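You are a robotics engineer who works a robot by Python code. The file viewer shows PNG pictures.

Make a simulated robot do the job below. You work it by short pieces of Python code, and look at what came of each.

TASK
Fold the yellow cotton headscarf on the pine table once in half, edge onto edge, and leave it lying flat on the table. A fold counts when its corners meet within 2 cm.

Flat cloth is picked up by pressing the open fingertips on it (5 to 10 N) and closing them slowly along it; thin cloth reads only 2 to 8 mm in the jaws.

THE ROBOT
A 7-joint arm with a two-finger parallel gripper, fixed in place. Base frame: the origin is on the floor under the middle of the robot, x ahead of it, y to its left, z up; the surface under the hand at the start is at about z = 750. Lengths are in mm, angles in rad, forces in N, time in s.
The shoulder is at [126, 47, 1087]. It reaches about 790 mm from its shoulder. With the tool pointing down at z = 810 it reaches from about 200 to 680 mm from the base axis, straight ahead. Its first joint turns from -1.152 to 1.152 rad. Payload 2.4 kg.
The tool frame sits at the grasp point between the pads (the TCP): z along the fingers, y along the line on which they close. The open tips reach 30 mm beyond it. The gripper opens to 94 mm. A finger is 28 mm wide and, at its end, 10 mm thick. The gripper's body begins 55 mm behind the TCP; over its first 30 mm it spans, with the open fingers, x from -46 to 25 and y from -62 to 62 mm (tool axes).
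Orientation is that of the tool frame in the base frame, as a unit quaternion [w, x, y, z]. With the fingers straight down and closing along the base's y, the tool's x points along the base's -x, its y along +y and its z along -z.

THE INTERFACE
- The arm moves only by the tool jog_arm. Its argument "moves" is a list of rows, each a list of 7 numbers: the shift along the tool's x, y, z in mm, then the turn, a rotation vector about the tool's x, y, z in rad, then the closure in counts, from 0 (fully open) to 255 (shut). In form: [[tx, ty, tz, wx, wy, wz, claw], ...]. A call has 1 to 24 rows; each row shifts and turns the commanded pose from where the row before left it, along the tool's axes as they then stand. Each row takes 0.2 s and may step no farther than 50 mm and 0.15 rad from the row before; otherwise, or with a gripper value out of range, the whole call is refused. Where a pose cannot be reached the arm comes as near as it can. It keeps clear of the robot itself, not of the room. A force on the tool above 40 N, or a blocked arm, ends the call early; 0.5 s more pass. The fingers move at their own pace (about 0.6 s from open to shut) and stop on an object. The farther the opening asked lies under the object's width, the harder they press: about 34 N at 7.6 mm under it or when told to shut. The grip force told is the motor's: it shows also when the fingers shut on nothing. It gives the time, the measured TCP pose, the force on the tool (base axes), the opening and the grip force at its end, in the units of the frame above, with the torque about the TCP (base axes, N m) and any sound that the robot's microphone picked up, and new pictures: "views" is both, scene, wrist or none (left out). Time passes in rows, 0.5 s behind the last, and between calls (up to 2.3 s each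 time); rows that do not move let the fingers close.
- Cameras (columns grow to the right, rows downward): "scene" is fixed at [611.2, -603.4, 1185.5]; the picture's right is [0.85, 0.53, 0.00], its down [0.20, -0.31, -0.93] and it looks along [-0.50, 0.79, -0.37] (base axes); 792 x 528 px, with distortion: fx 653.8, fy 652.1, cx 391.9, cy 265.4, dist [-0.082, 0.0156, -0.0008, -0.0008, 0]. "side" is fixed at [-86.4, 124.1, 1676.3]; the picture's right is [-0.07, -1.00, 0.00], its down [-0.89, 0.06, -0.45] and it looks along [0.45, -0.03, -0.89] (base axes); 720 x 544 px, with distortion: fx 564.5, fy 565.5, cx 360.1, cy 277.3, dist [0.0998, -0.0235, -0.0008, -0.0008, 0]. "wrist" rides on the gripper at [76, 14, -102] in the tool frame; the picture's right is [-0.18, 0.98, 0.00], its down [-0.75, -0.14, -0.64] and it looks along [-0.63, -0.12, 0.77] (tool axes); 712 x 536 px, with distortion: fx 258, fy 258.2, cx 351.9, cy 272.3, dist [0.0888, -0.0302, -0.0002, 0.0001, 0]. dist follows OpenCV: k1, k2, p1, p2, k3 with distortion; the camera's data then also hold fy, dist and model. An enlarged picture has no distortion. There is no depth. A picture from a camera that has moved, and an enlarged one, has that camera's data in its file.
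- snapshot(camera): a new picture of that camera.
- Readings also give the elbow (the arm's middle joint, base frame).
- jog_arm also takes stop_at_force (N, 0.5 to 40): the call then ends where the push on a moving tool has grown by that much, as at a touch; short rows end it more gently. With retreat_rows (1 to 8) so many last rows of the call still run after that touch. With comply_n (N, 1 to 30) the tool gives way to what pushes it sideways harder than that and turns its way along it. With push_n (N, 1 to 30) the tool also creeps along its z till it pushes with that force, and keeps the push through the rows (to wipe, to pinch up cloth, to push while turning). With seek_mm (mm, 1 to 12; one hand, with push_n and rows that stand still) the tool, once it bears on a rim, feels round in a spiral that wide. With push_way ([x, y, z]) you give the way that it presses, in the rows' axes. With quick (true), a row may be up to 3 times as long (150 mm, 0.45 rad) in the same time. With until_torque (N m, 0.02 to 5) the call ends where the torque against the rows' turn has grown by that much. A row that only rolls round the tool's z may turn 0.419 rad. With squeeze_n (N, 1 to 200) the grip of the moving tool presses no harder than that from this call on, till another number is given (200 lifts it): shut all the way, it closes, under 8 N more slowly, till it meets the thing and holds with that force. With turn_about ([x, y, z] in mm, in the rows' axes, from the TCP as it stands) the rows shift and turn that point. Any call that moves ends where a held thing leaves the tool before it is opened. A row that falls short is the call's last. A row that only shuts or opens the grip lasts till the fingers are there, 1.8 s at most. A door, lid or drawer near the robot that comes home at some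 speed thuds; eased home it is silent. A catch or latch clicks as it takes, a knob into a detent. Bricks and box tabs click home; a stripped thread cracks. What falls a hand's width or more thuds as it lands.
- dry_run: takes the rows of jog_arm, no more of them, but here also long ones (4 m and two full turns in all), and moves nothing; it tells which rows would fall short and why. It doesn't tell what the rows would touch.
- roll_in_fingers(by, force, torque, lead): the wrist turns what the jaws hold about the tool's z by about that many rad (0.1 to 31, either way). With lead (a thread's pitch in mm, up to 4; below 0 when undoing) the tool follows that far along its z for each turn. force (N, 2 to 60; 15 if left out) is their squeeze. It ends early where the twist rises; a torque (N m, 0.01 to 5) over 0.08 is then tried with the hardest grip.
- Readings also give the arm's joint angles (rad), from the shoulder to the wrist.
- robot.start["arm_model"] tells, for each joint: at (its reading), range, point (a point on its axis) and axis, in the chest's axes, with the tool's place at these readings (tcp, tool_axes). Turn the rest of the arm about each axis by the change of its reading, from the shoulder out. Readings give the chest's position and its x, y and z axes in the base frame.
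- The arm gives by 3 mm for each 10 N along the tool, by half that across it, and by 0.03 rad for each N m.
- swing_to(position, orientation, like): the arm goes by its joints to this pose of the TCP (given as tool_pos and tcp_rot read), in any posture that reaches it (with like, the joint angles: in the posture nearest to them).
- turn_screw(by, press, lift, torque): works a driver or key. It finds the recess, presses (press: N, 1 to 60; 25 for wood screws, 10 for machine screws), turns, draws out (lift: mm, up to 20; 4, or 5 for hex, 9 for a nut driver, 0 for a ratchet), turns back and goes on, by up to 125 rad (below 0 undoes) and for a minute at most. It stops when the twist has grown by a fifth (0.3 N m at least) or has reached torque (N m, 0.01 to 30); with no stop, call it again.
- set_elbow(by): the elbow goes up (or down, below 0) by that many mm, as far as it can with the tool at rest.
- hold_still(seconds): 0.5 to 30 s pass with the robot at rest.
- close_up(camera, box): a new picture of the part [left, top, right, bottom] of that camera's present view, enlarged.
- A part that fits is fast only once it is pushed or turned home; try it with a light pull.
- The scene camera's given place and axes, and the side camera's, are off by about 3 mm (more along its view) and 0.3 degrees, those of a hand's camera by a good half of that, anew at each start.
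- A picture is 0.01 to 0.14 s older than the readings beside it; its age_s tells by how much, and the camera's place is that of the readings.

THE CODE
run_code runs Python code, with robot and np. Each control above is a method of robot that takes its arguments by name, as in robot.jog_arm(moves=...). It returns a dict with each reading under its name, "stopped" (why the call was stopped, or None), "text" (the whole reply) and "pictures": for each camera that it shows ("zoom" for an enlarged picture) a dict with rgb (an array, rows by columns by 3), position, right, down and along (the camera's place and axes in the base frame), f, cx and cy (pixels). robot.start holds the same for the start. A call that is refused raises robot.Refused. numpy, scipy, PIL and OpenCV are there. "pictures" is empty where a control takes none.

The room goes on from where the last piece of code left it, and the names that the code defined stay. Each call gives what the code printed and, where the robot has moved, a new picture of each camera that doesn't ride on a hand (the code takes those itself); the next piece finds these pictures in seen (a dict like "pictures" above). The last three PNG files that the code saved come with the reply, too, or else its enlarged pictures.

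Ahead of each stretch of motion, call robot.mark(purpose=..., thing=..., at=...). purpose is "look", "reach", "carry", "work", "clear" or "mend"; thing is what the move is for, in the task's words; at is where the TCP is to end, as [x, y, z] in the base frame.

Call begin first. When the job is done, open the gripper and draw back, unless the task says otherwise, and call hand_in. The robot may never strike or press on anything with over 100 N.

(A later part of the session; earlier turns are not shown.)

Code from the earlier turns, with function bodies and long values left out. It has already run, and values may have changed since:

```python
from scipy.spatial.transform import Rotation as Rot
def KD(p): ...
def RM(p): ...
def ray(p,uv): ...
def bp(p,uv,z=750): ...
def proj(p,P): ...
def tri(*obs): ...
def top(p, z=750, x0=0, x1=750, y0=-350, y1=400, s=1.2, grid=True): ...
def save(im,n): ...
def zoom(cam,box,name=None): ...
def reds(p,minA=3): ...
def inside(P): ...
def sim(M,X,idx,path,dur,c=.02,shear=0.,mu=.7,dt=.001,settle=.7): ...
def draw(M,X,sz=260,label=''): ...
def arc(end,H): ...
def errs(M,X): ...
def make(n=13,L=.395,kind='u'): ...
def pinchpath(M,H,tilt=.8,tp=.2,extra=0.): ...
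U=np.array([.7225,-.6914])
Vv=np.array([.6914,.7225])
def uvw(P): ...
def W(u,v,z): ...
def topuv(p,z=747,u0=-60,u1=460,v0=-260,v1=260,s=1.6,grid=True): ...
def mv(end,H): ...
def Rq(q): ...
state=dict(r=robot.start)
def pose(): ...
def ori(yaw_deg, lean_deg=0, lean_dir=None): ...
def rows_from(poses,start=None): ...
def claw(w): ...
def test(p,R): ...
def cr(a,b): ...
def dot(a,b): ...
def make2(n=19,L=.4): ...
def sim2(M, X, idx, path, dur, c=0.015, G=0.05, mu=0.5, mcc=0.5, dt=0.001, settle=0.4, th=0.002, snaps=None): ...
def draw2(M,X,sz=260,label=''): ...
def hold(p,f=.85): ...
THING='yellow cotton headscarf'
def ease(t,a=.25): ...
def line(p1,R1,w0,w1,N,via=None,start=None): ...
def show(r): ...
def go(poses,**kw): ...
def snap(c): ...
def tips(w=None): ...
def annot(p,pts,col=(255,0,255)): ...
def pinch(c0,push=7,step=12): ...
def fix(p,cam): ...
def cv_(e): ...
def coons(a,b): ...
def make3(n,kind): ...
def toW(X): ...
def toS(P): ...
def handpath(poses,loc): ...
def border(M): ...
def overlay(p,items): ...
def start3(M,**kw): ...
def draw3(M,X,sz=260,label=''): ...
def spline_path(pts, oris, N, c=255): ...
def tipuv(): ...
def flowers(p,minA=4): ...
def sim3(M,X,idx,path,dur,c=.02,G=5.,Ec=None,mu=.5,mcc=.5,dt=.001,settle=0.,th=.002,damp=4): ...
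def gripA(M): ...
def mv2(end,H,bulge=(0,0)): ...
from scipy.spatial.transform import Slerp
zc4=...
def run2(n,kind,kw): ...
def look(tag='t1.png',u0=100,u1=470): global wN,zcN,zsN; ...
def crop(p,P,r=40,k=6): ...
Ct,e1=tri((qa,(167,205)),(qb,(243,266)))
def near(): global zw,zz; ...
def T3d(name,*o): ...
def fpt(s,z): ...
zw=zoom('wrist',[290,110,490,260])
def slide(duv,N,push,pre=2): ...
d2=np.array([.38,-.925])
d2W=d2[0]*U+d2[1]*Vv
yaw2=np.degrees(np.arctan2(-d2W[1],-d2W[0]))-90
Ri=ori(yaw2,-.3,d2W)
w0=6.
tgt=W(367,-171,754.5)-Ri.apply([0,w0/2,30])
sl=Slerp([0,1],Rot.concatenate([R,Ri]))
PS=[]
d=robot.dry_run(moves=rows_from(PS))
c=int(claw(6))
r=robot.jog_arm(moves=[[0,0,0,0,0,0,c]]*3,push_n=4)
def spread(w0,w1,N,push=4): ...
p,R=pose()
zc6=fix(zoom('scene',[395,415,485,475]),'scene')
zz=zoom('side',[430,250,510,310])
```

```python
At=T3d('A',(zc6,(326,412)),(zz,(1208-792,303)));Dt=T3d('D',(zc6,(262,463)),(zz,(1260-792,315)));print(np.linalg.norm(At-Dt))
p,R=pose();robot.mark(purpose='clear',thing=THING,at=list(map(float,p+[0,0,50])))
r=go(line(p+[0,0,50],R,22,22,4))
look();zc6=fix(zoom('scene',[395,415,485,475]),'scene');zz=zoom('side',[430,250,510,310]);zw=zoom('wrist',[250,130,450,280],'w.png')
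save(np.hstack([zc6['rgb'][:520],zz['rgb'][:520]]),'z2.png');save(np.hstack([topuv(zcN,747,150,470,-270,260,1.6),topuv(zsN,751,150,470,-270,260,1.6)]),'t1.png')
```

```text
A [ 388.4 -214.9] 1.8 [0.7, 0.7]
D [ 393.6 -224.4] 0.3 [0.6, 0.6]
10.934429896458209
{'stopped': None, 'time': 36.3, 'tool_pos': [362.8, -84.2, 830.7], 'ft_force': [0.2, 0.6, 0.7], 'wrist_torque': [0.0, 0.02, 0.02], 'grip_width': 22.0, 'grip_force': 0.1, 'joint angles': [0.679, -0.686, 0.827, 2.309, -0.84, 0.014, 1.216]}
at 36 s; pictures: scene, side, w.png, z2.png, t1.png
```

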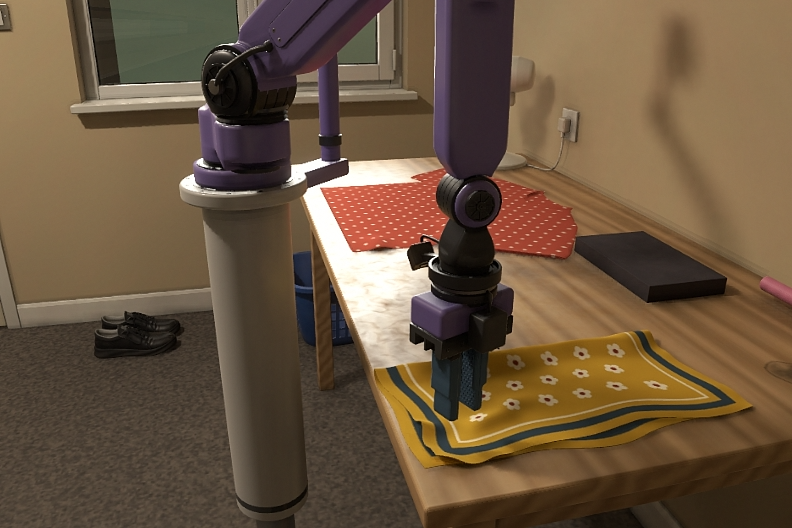

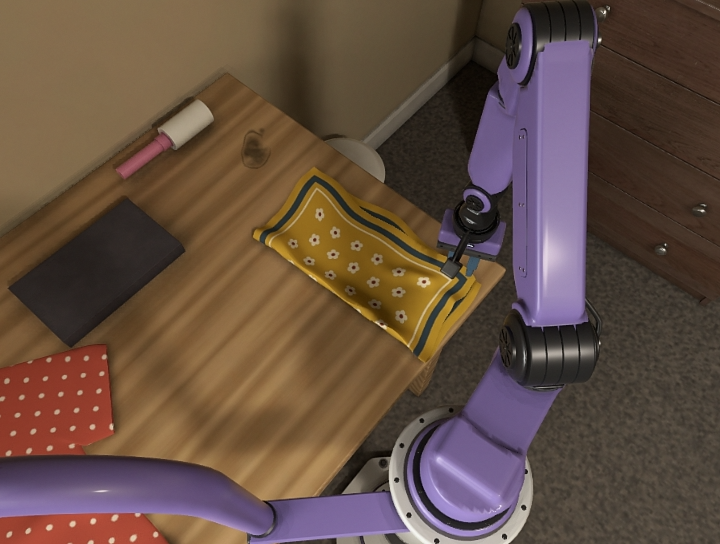

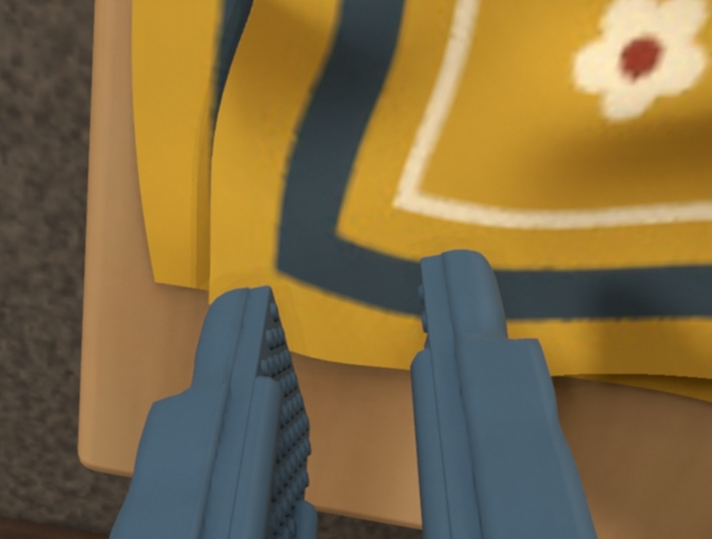

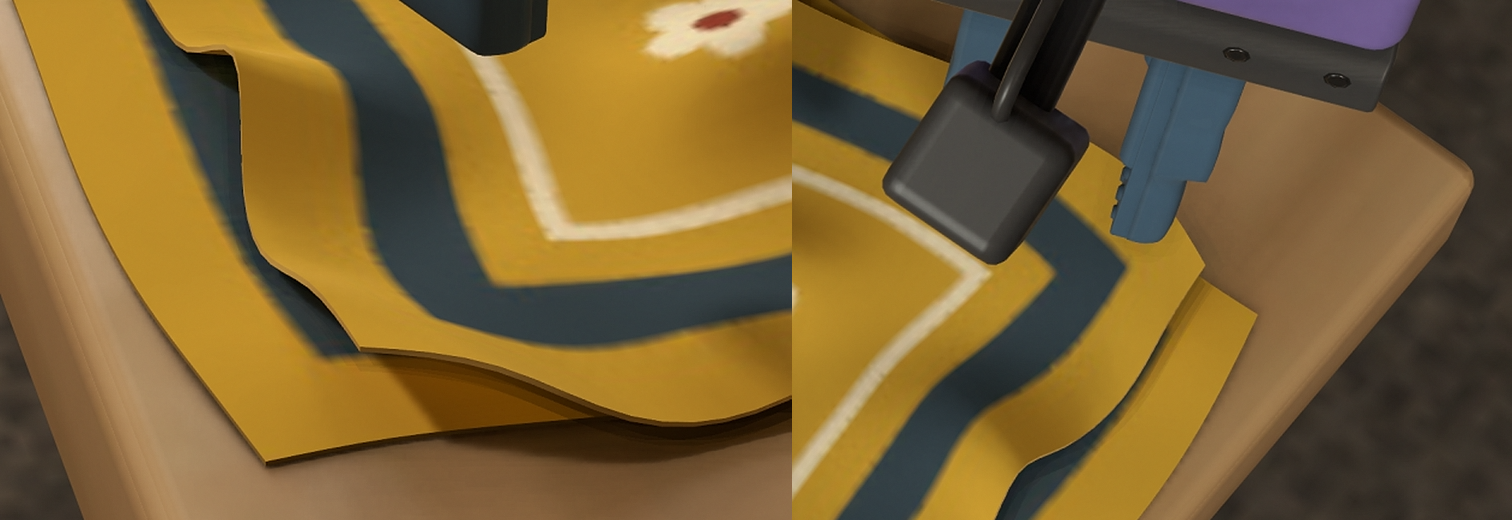

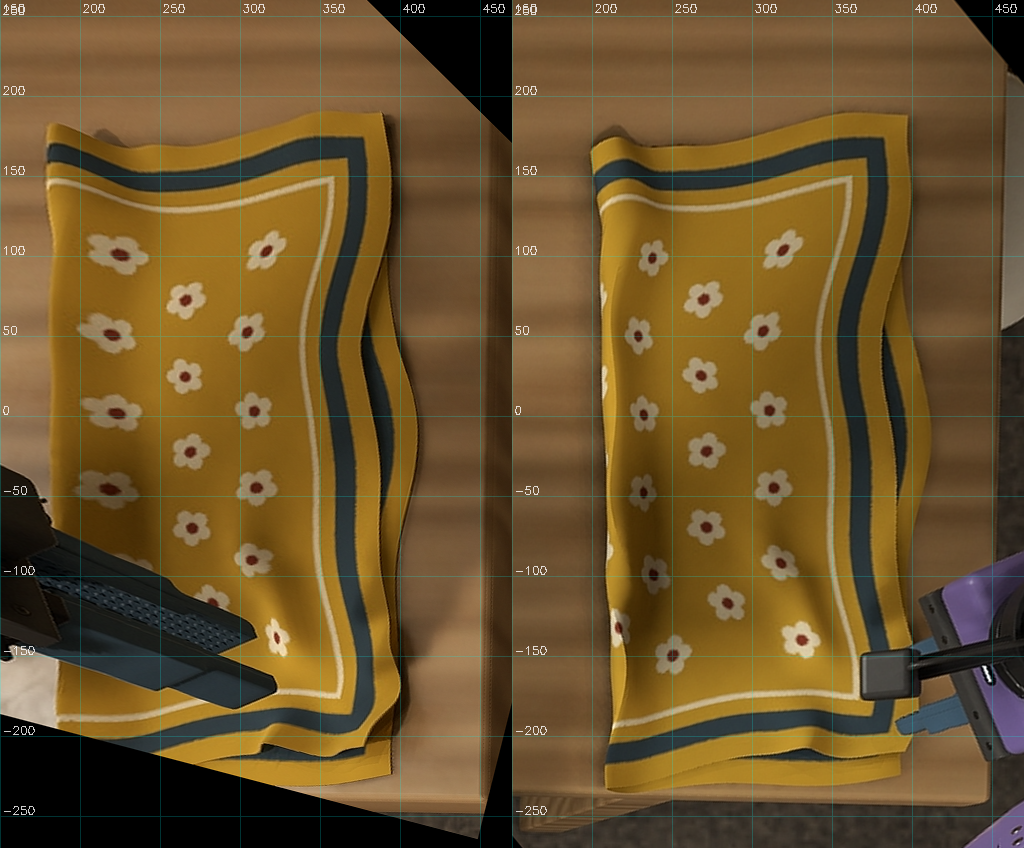

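```python
At=T3d('A',(zc6,(360,347)),(zz,(1205-792,266)));Dt=T3d('D',(zc6,(266,462)),(zz,(1258-792,314)));print(np.linalg.norm(At-Dt),np.linalg.norm((At-Dt)[:2]))
T3d('Awhite',(zc6,(551,240)),(zz,(993-792,272)));T3d('Ablue',(zc6,(437,320)),(zz,(1127-792,267)))
qc=fix(zoom('scene',[680,365,790,438]),'scene');qd=zoom('side',[270,150,360,218])
save(np.hstack([qc['rgb'][:520],qd['rgb'][:520]]),'z2.png')
z1=zoom('scene',[360,320,600,480],'z1.png');z3=zoom('side',[230,190,480,380],'z3.png')
```

```text
A [ 389.7 -211.2] 11.7 [0.7, 0.7]
D [ 393.6 -223.9] 0.3 [0.6, 0.6]
17.517689006163284 13.293525676512147
Awhite [ 365.7 -178.1] 3.6 [0.6, 0.6]
Ablue [ 381.8 -198.7] 7.4 [0.7, 0.7]
at 36 s; pictures: z2.png, z1.png, z3.png
```

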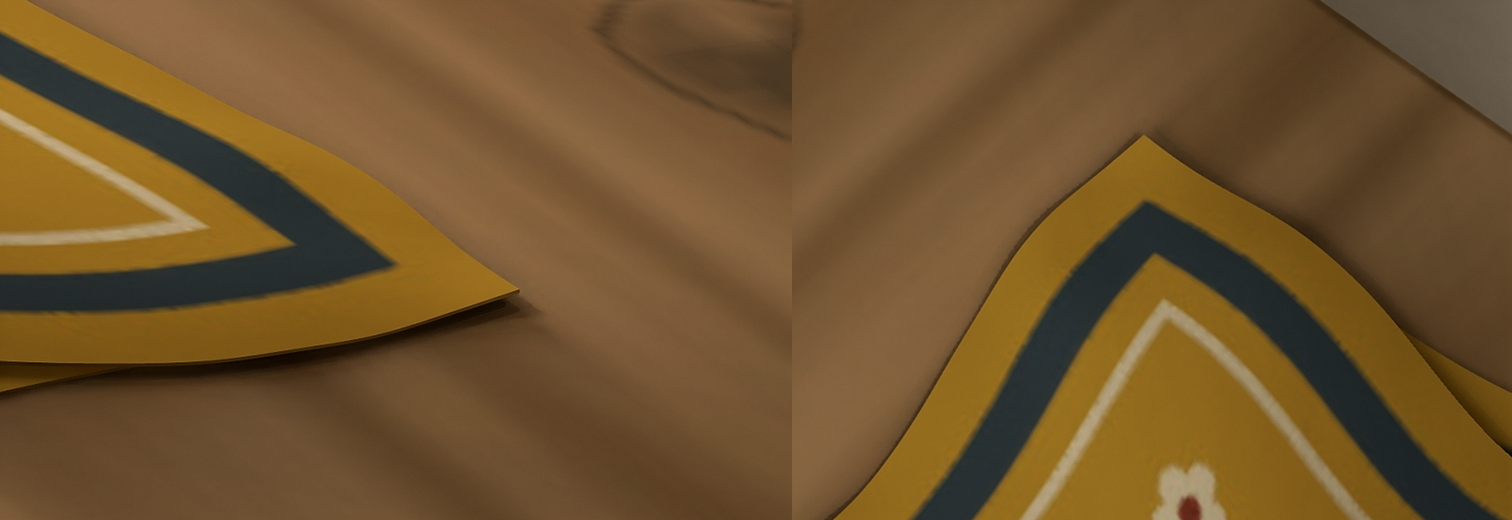

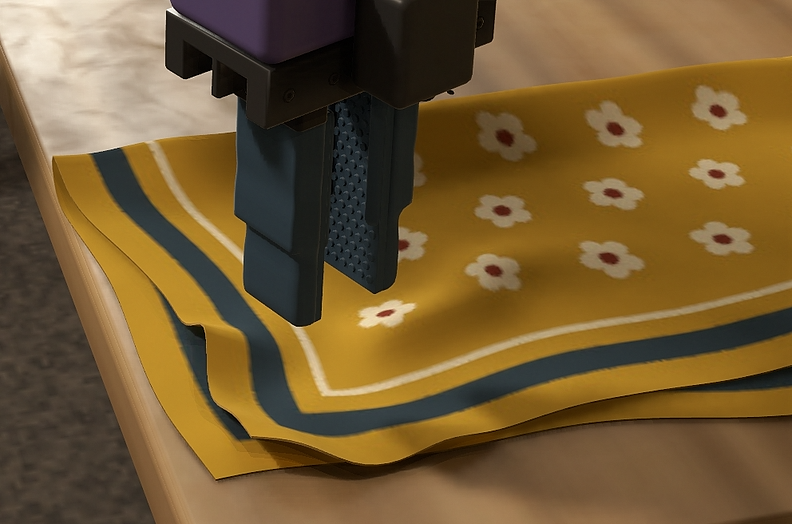

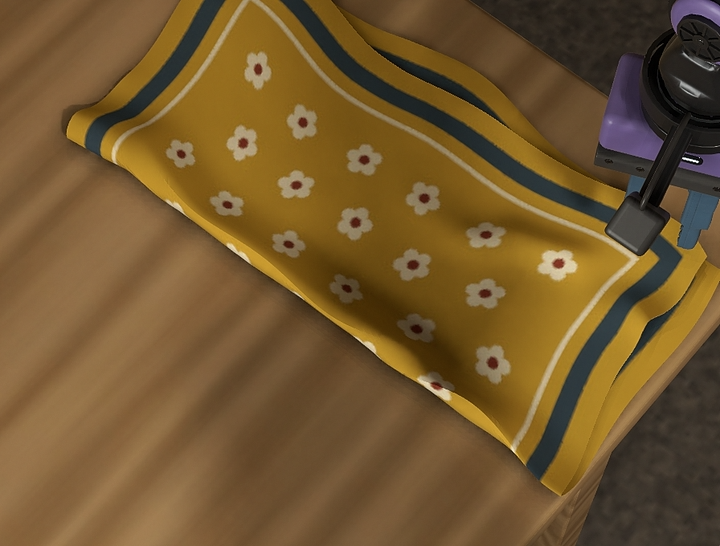

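```python
Bt=T3d('B',(qc,(520,291)),(qd,(1144-792,134)))
cE=zoom('scene',[520,385,770,465]);save(cE['rgb'],'z1.png')
def edge_u(p,z,vs,u0=370,u1=425):
    im=topuv(p,z,u0,u1,-240,210,4,False).astype(float);y=(im[...,1]-im[...,2])/(im[...,1]+1)
    out=[]
    for v in vs:
        row=y[int((210-v)*4)-2:int((210-v)*4)+3].mean(0);k=np.nonzero(row>.62)[0]
        out.append(u0+(k.max()+1)/4 if len(k) else np.nan)
    return np.array(out)
vs=np.arange(-220,196,5)
eOld=edge_u(zc4,747,vs);eNew=edge_u(zcN,747,vs)
print(np.c_[vs,eOld,eNew][::2].round(1).tolist())
best=[]
m=(vs>-120)&(vs<85)
for dv in np.arange(-16,0,.5):
    d=eNew[m]-np.interp(vs[m]-dv,vs,eOld);A_=np.c_[np.ones(m.sum()),vs[m]];co=np.linalg.lstsq(A_,d,rcond=None)[0];best.append((np.std(d-A_@co),dv,co))
e,dv,co=min(best,key=lambda x:x[0]);print(e,dv,co)
Cn=uvw(Ct)+[co[0]+co[1]*180,dv];print('C now',Cn,'gap',uvw(Bt)-Cn,np.linalg.norm(uvw(Bt)-Cn))
```

```text
B [394.7 184.2] 5.8 [0.4, 0.4]
[[-220.0, nan, 395.0], [-210.0, 390.2, 395.0], [-200.0, 390.0, 395.2], [-190.0, 390.5, 401.5], [-180.0, 391.5, 405.5], [-170.0, 392.8, 405.5], [-160.0, 393.8, 402.5], [-150.0, 394.5, 403.0], [-140.0, 394.8, 402.8], [-130.0, 394.8, 399.2], [-120.0, 394.0, 398.2], [-110.0, 393.5, 398.0], [-100.0, 393.2, 398.0], [-90.0, 393.0, 398.8], [-80.0, 394.2, 400.0], [-70.0, 395.5, 402.0], [-60.0, 397.5, 404.5], [-50.0, 399.5, 407.0], [-40.0, 402.5, 409.5], [-30.0, 404.5, 411.2], [-20.0, 406.2, 412.0], [-10.0, 407.5, 412.2], [0.0, 407.8, 411.5], [10.0, 406.8, 409.5], [20.0, 405.0, 407.2], [30.0, 402.8, 404.8], [40.0, 399.8, 401.5], [50.0, 396.8, 398.5], [60.0, 394.2, 396.5], [70.0, 392.2, 395.0], [80.0, 390.8, 393.8], [90.0, 389.2, 393.5], [100.0, 388.8, 393.5], [110.0, 388.5, 394.0], [120.0, 387.8, 395.8], [130.0, 386.8, 399.0], [140.0, 386.0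, 397.2], [150.0, 384.2, 396.5], [160.0, 381.8, 395.8], [170.0, 379.8, 396.0], [180.0, 376.0, 394.5], [190.0, 370.2, nan]]
0.24946012591340594 -9.5 [ 4.55960366e+00 -1.70121951e-03]
C now [379.17850782 175.67369694] gap [15.48144519  8.57048872] 17.69543506299745
at 36 s; pictures: z1.png
```

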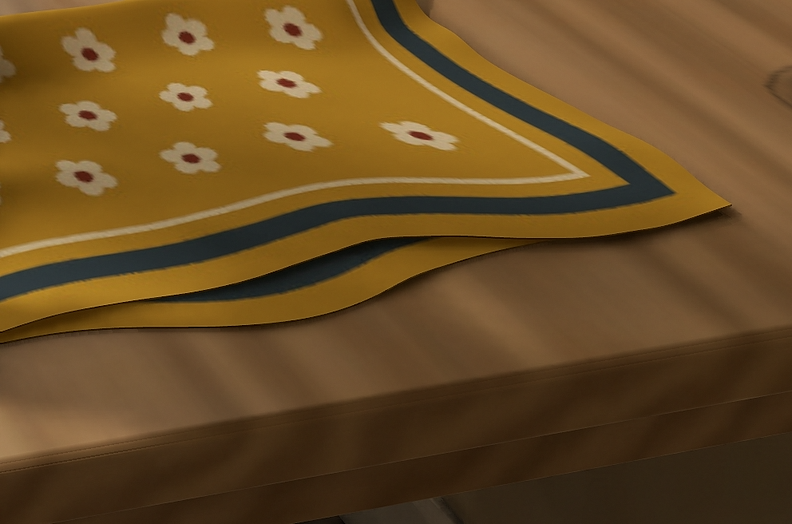

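```python
e1=fix(zoom('scene',[610,310,700,370]),'scene');e2=zoom('side',[240,210,300,255])
e3=fix(zoom('scene',[362,345,452,405]),'scene');e4=zoom('side',[385,320,445,365])
save(np.vstack([np.hstack([e1['rgb'][:520],e2['rgb'][:520]]),np.hstack([e3['rgb'][:520],e4['rgb'][:520]])]),'z2.png')
cN=fix(zoom('scene',[365,320,665,440]),'scene');im=cN['rgb'].astype(float);y=((im[...,1]-im[...,2])/(im[...,1]+1)>.62)&(im[...,0]>70)
for col in range(40,760,45):
    k=np.nonzero(y[:,col])[0]
    if len(k):
        o,d=ray(cN,(col,k[0]));t=(213-uvw(o)[0])/(d[:2]@U);P_=o+d*t;print(uvw(P_).round(0),round(P_[2]-750,1),end='; ')
save(cN['rgb'],'z1.png')
```

```text
[ 213. -228.] 15.3; [ 213. -205.] 16.5; [ 213. -183.] 17.2; [ 213. -158.] -25.4; [ 213. -133.] -85.0; [ 213. -109.] -62.0; [213. -86.] -30.6; [213. -64.] 19.0; [213. -40.] 19.7; [213. -15.] 19.3; [213.  10.] 18.8; [213.  36.] 19.6; [213.  62.] 19.1; [213.  88.] 18.1; [213. 115.] 20.6; [213. 143.] 11.0;
at 36 s; pictures: z2.png, z1.png
```

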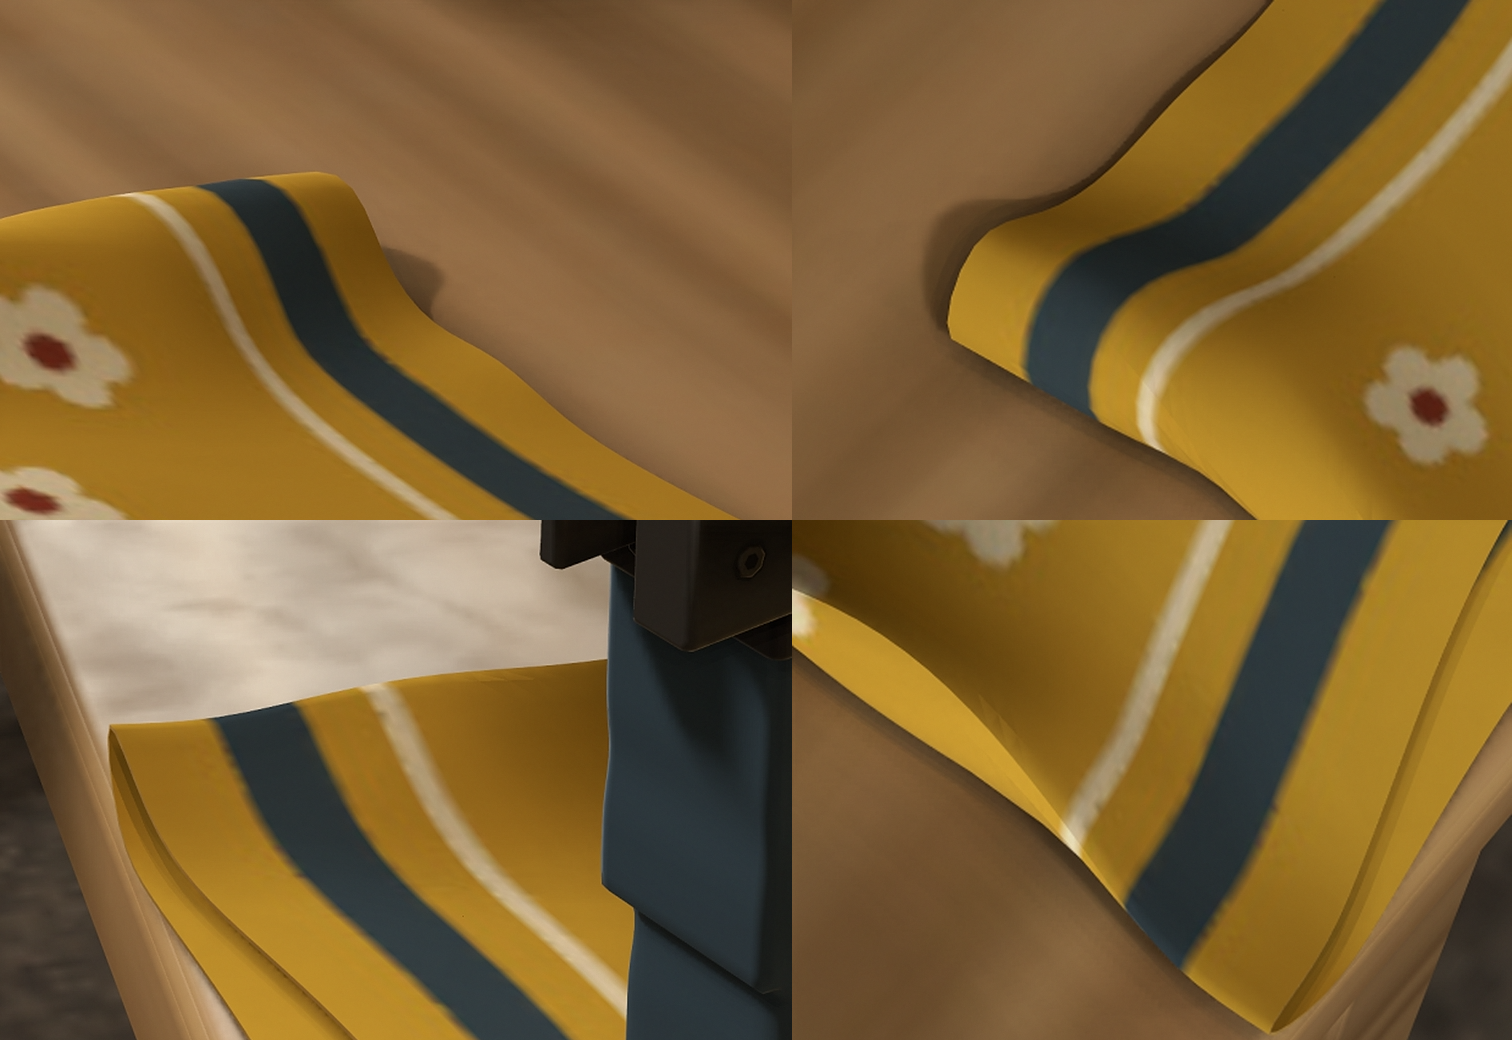

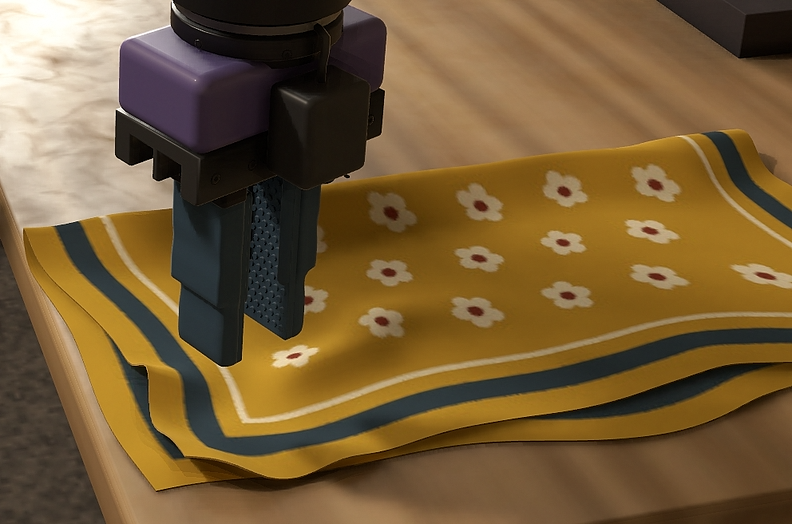

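```python
p,R=pose();tgt=p+[0,0,125]
PS=line(tgt,R,22,94,6)
d=robot.dry_run(moves=rows_from(PS));print(d['text'])
if 'every row' in d['text']:
    robot.mark(purpose='clear',thing=THING,at=list(map(float,tgt)))
    r=go(PS)
    look();zc6=fix(zoom('scene',[395,415,485,475]),'scene');zz=zoom('side',[430,250,510,310])
    qc=fix(zoom('scene',[680,365,790,438]),'scene');qd=zoom('side',[270,150,360,218])
    save(np.vstack([np.hstack([zc6['rgb'][:520],zz['rgb'][:520]]),np.hstack([qc['rgb'][:520],qd['rgb'][:520]])]),'z2.png')
    save(np.hstack([topuv(zcN,747,150,470,-270,260,1.6),topuv(zsN,751,150,470,-270,260,1.6)]),'t1.png')
```

```text
every row is in reach
{'stopped': None, 'time': 38.5, 'tool_pos': [362.1, -82.5, 955.6], 'ft_force': [-0.2, 0.5, -1.2], 'wrist_torque': [-0.01, -0.01, -0.02], 'grip_width': 93.7, 'grip_force': 0.1, 'joint angles': [0.307, -0.131, 0.295, 2.447, -0.014, 0.396, 0.213]}
at 38 s; pictures: scene, side, w.png, z2.png, t1.png
```

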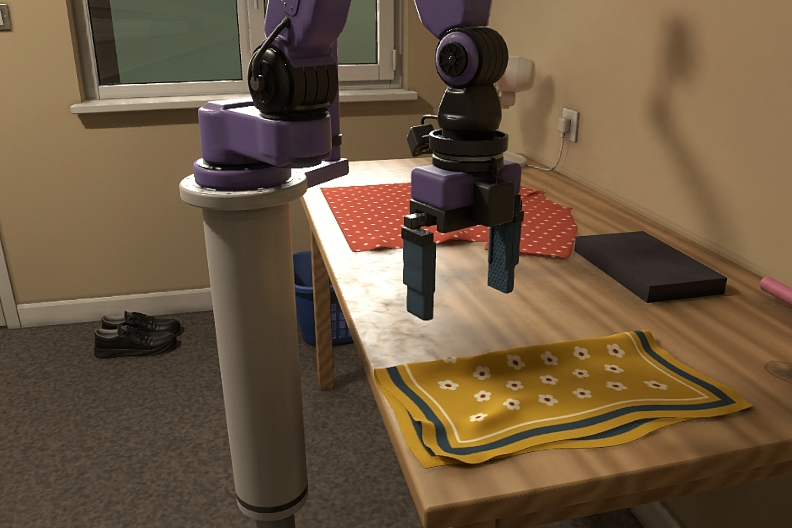

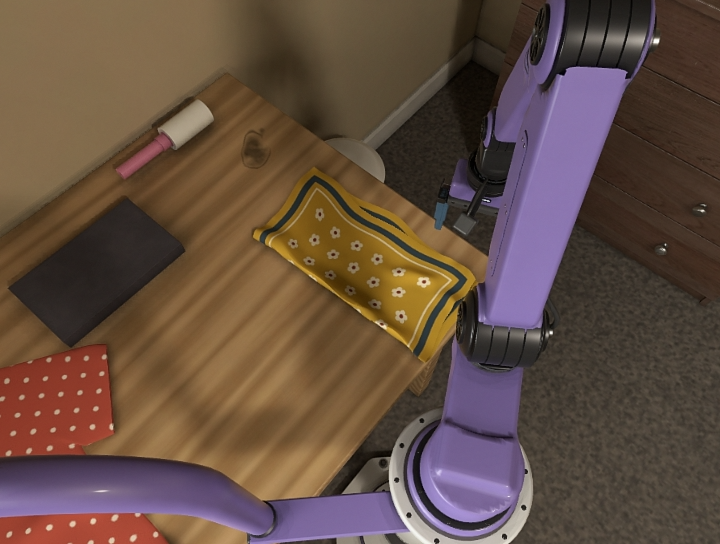

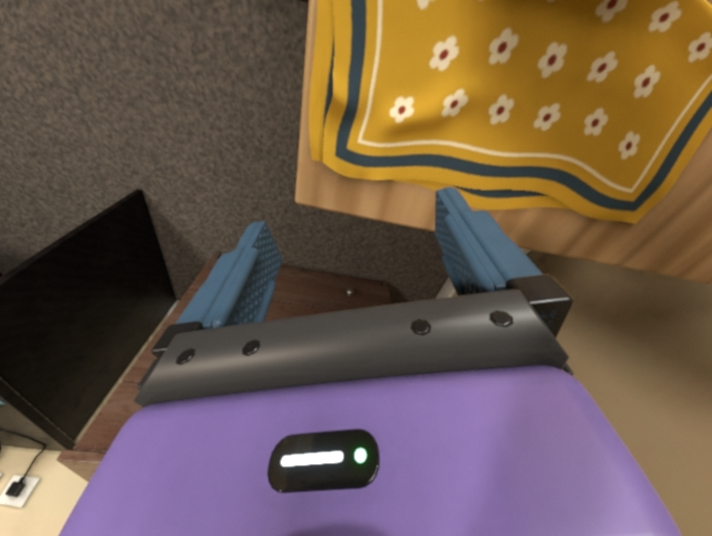

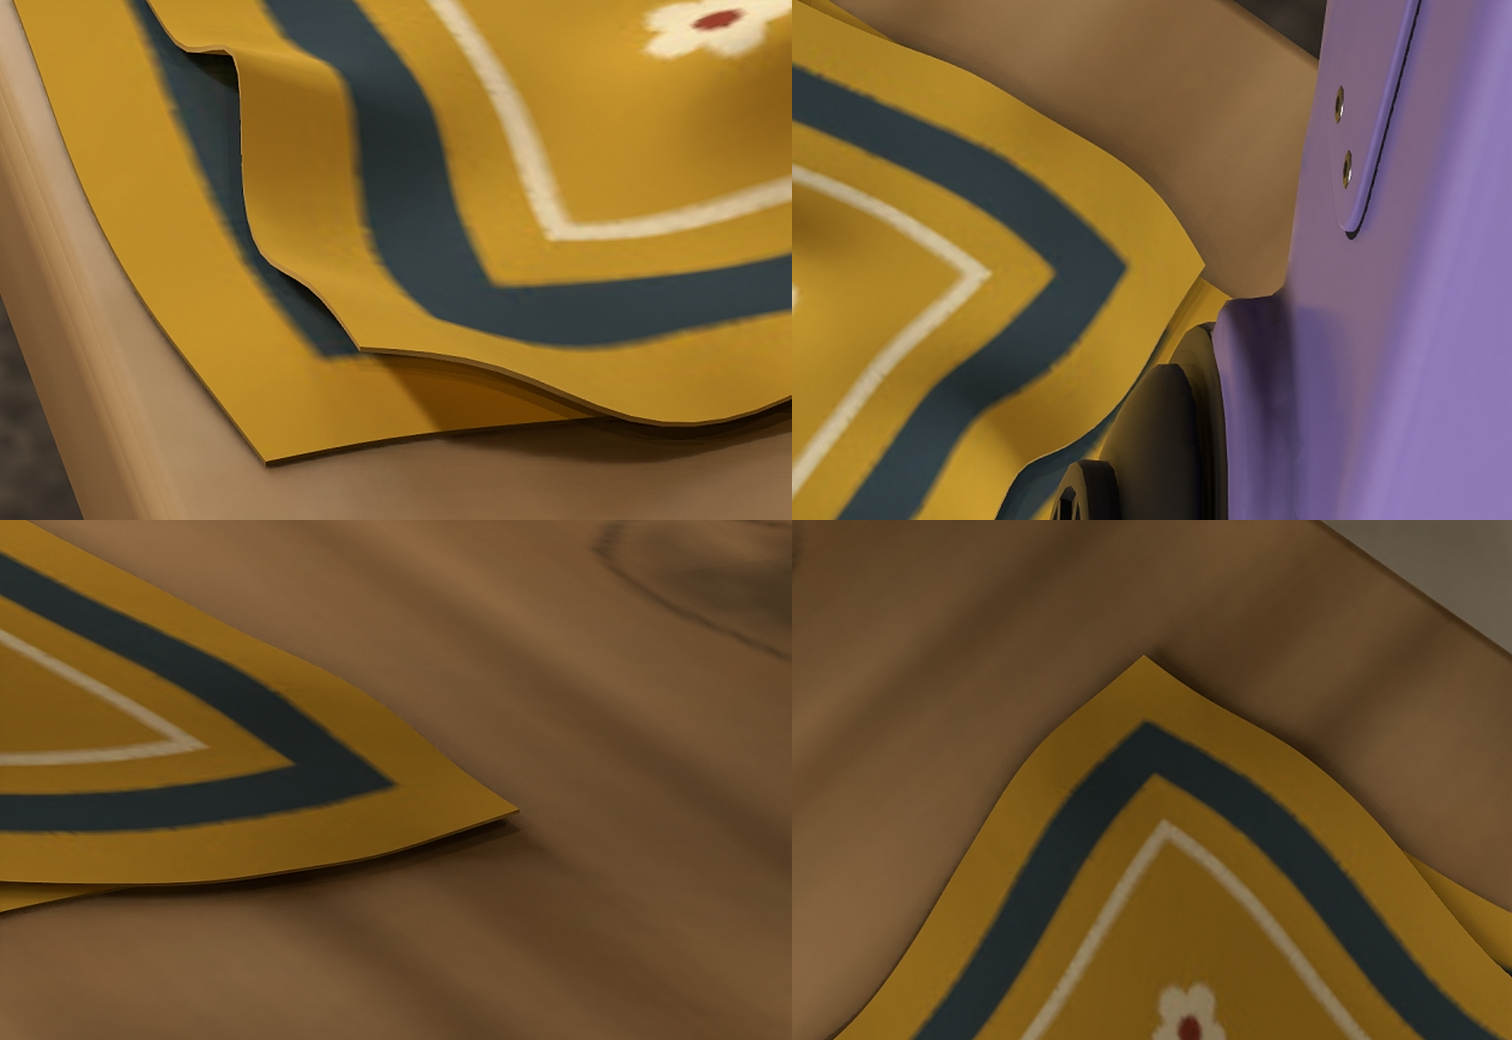

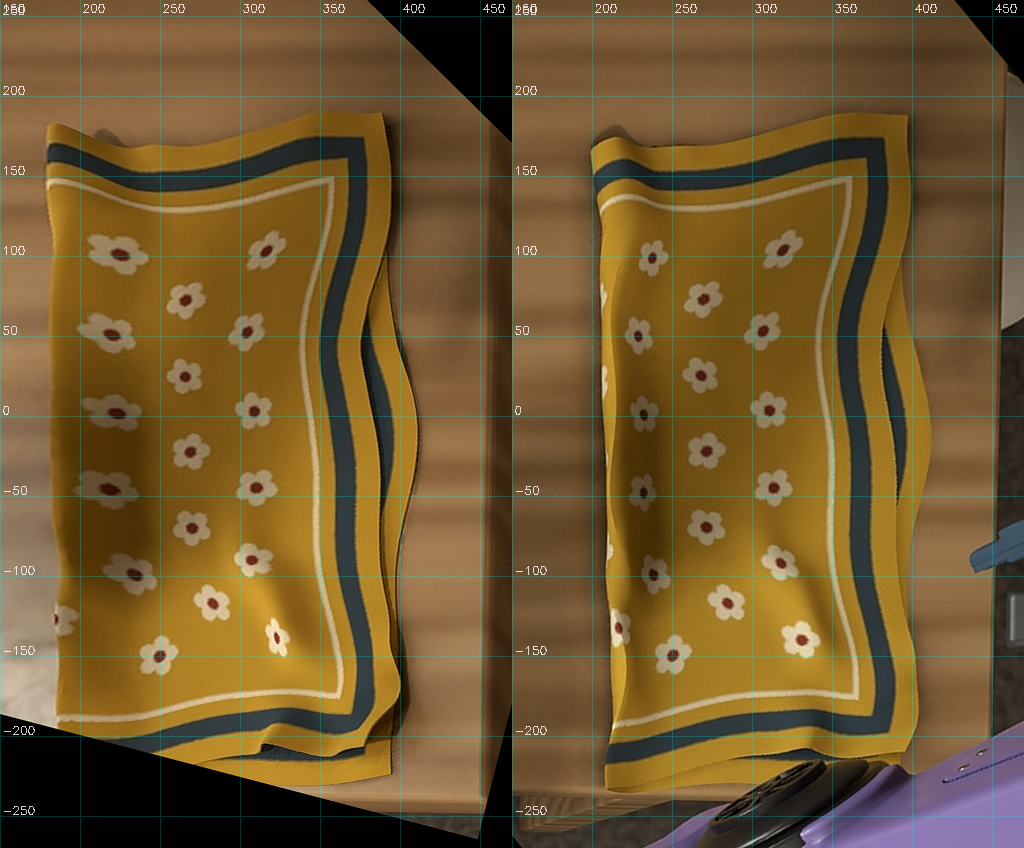

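Request:
hand_in()

```text
Handed in.
```

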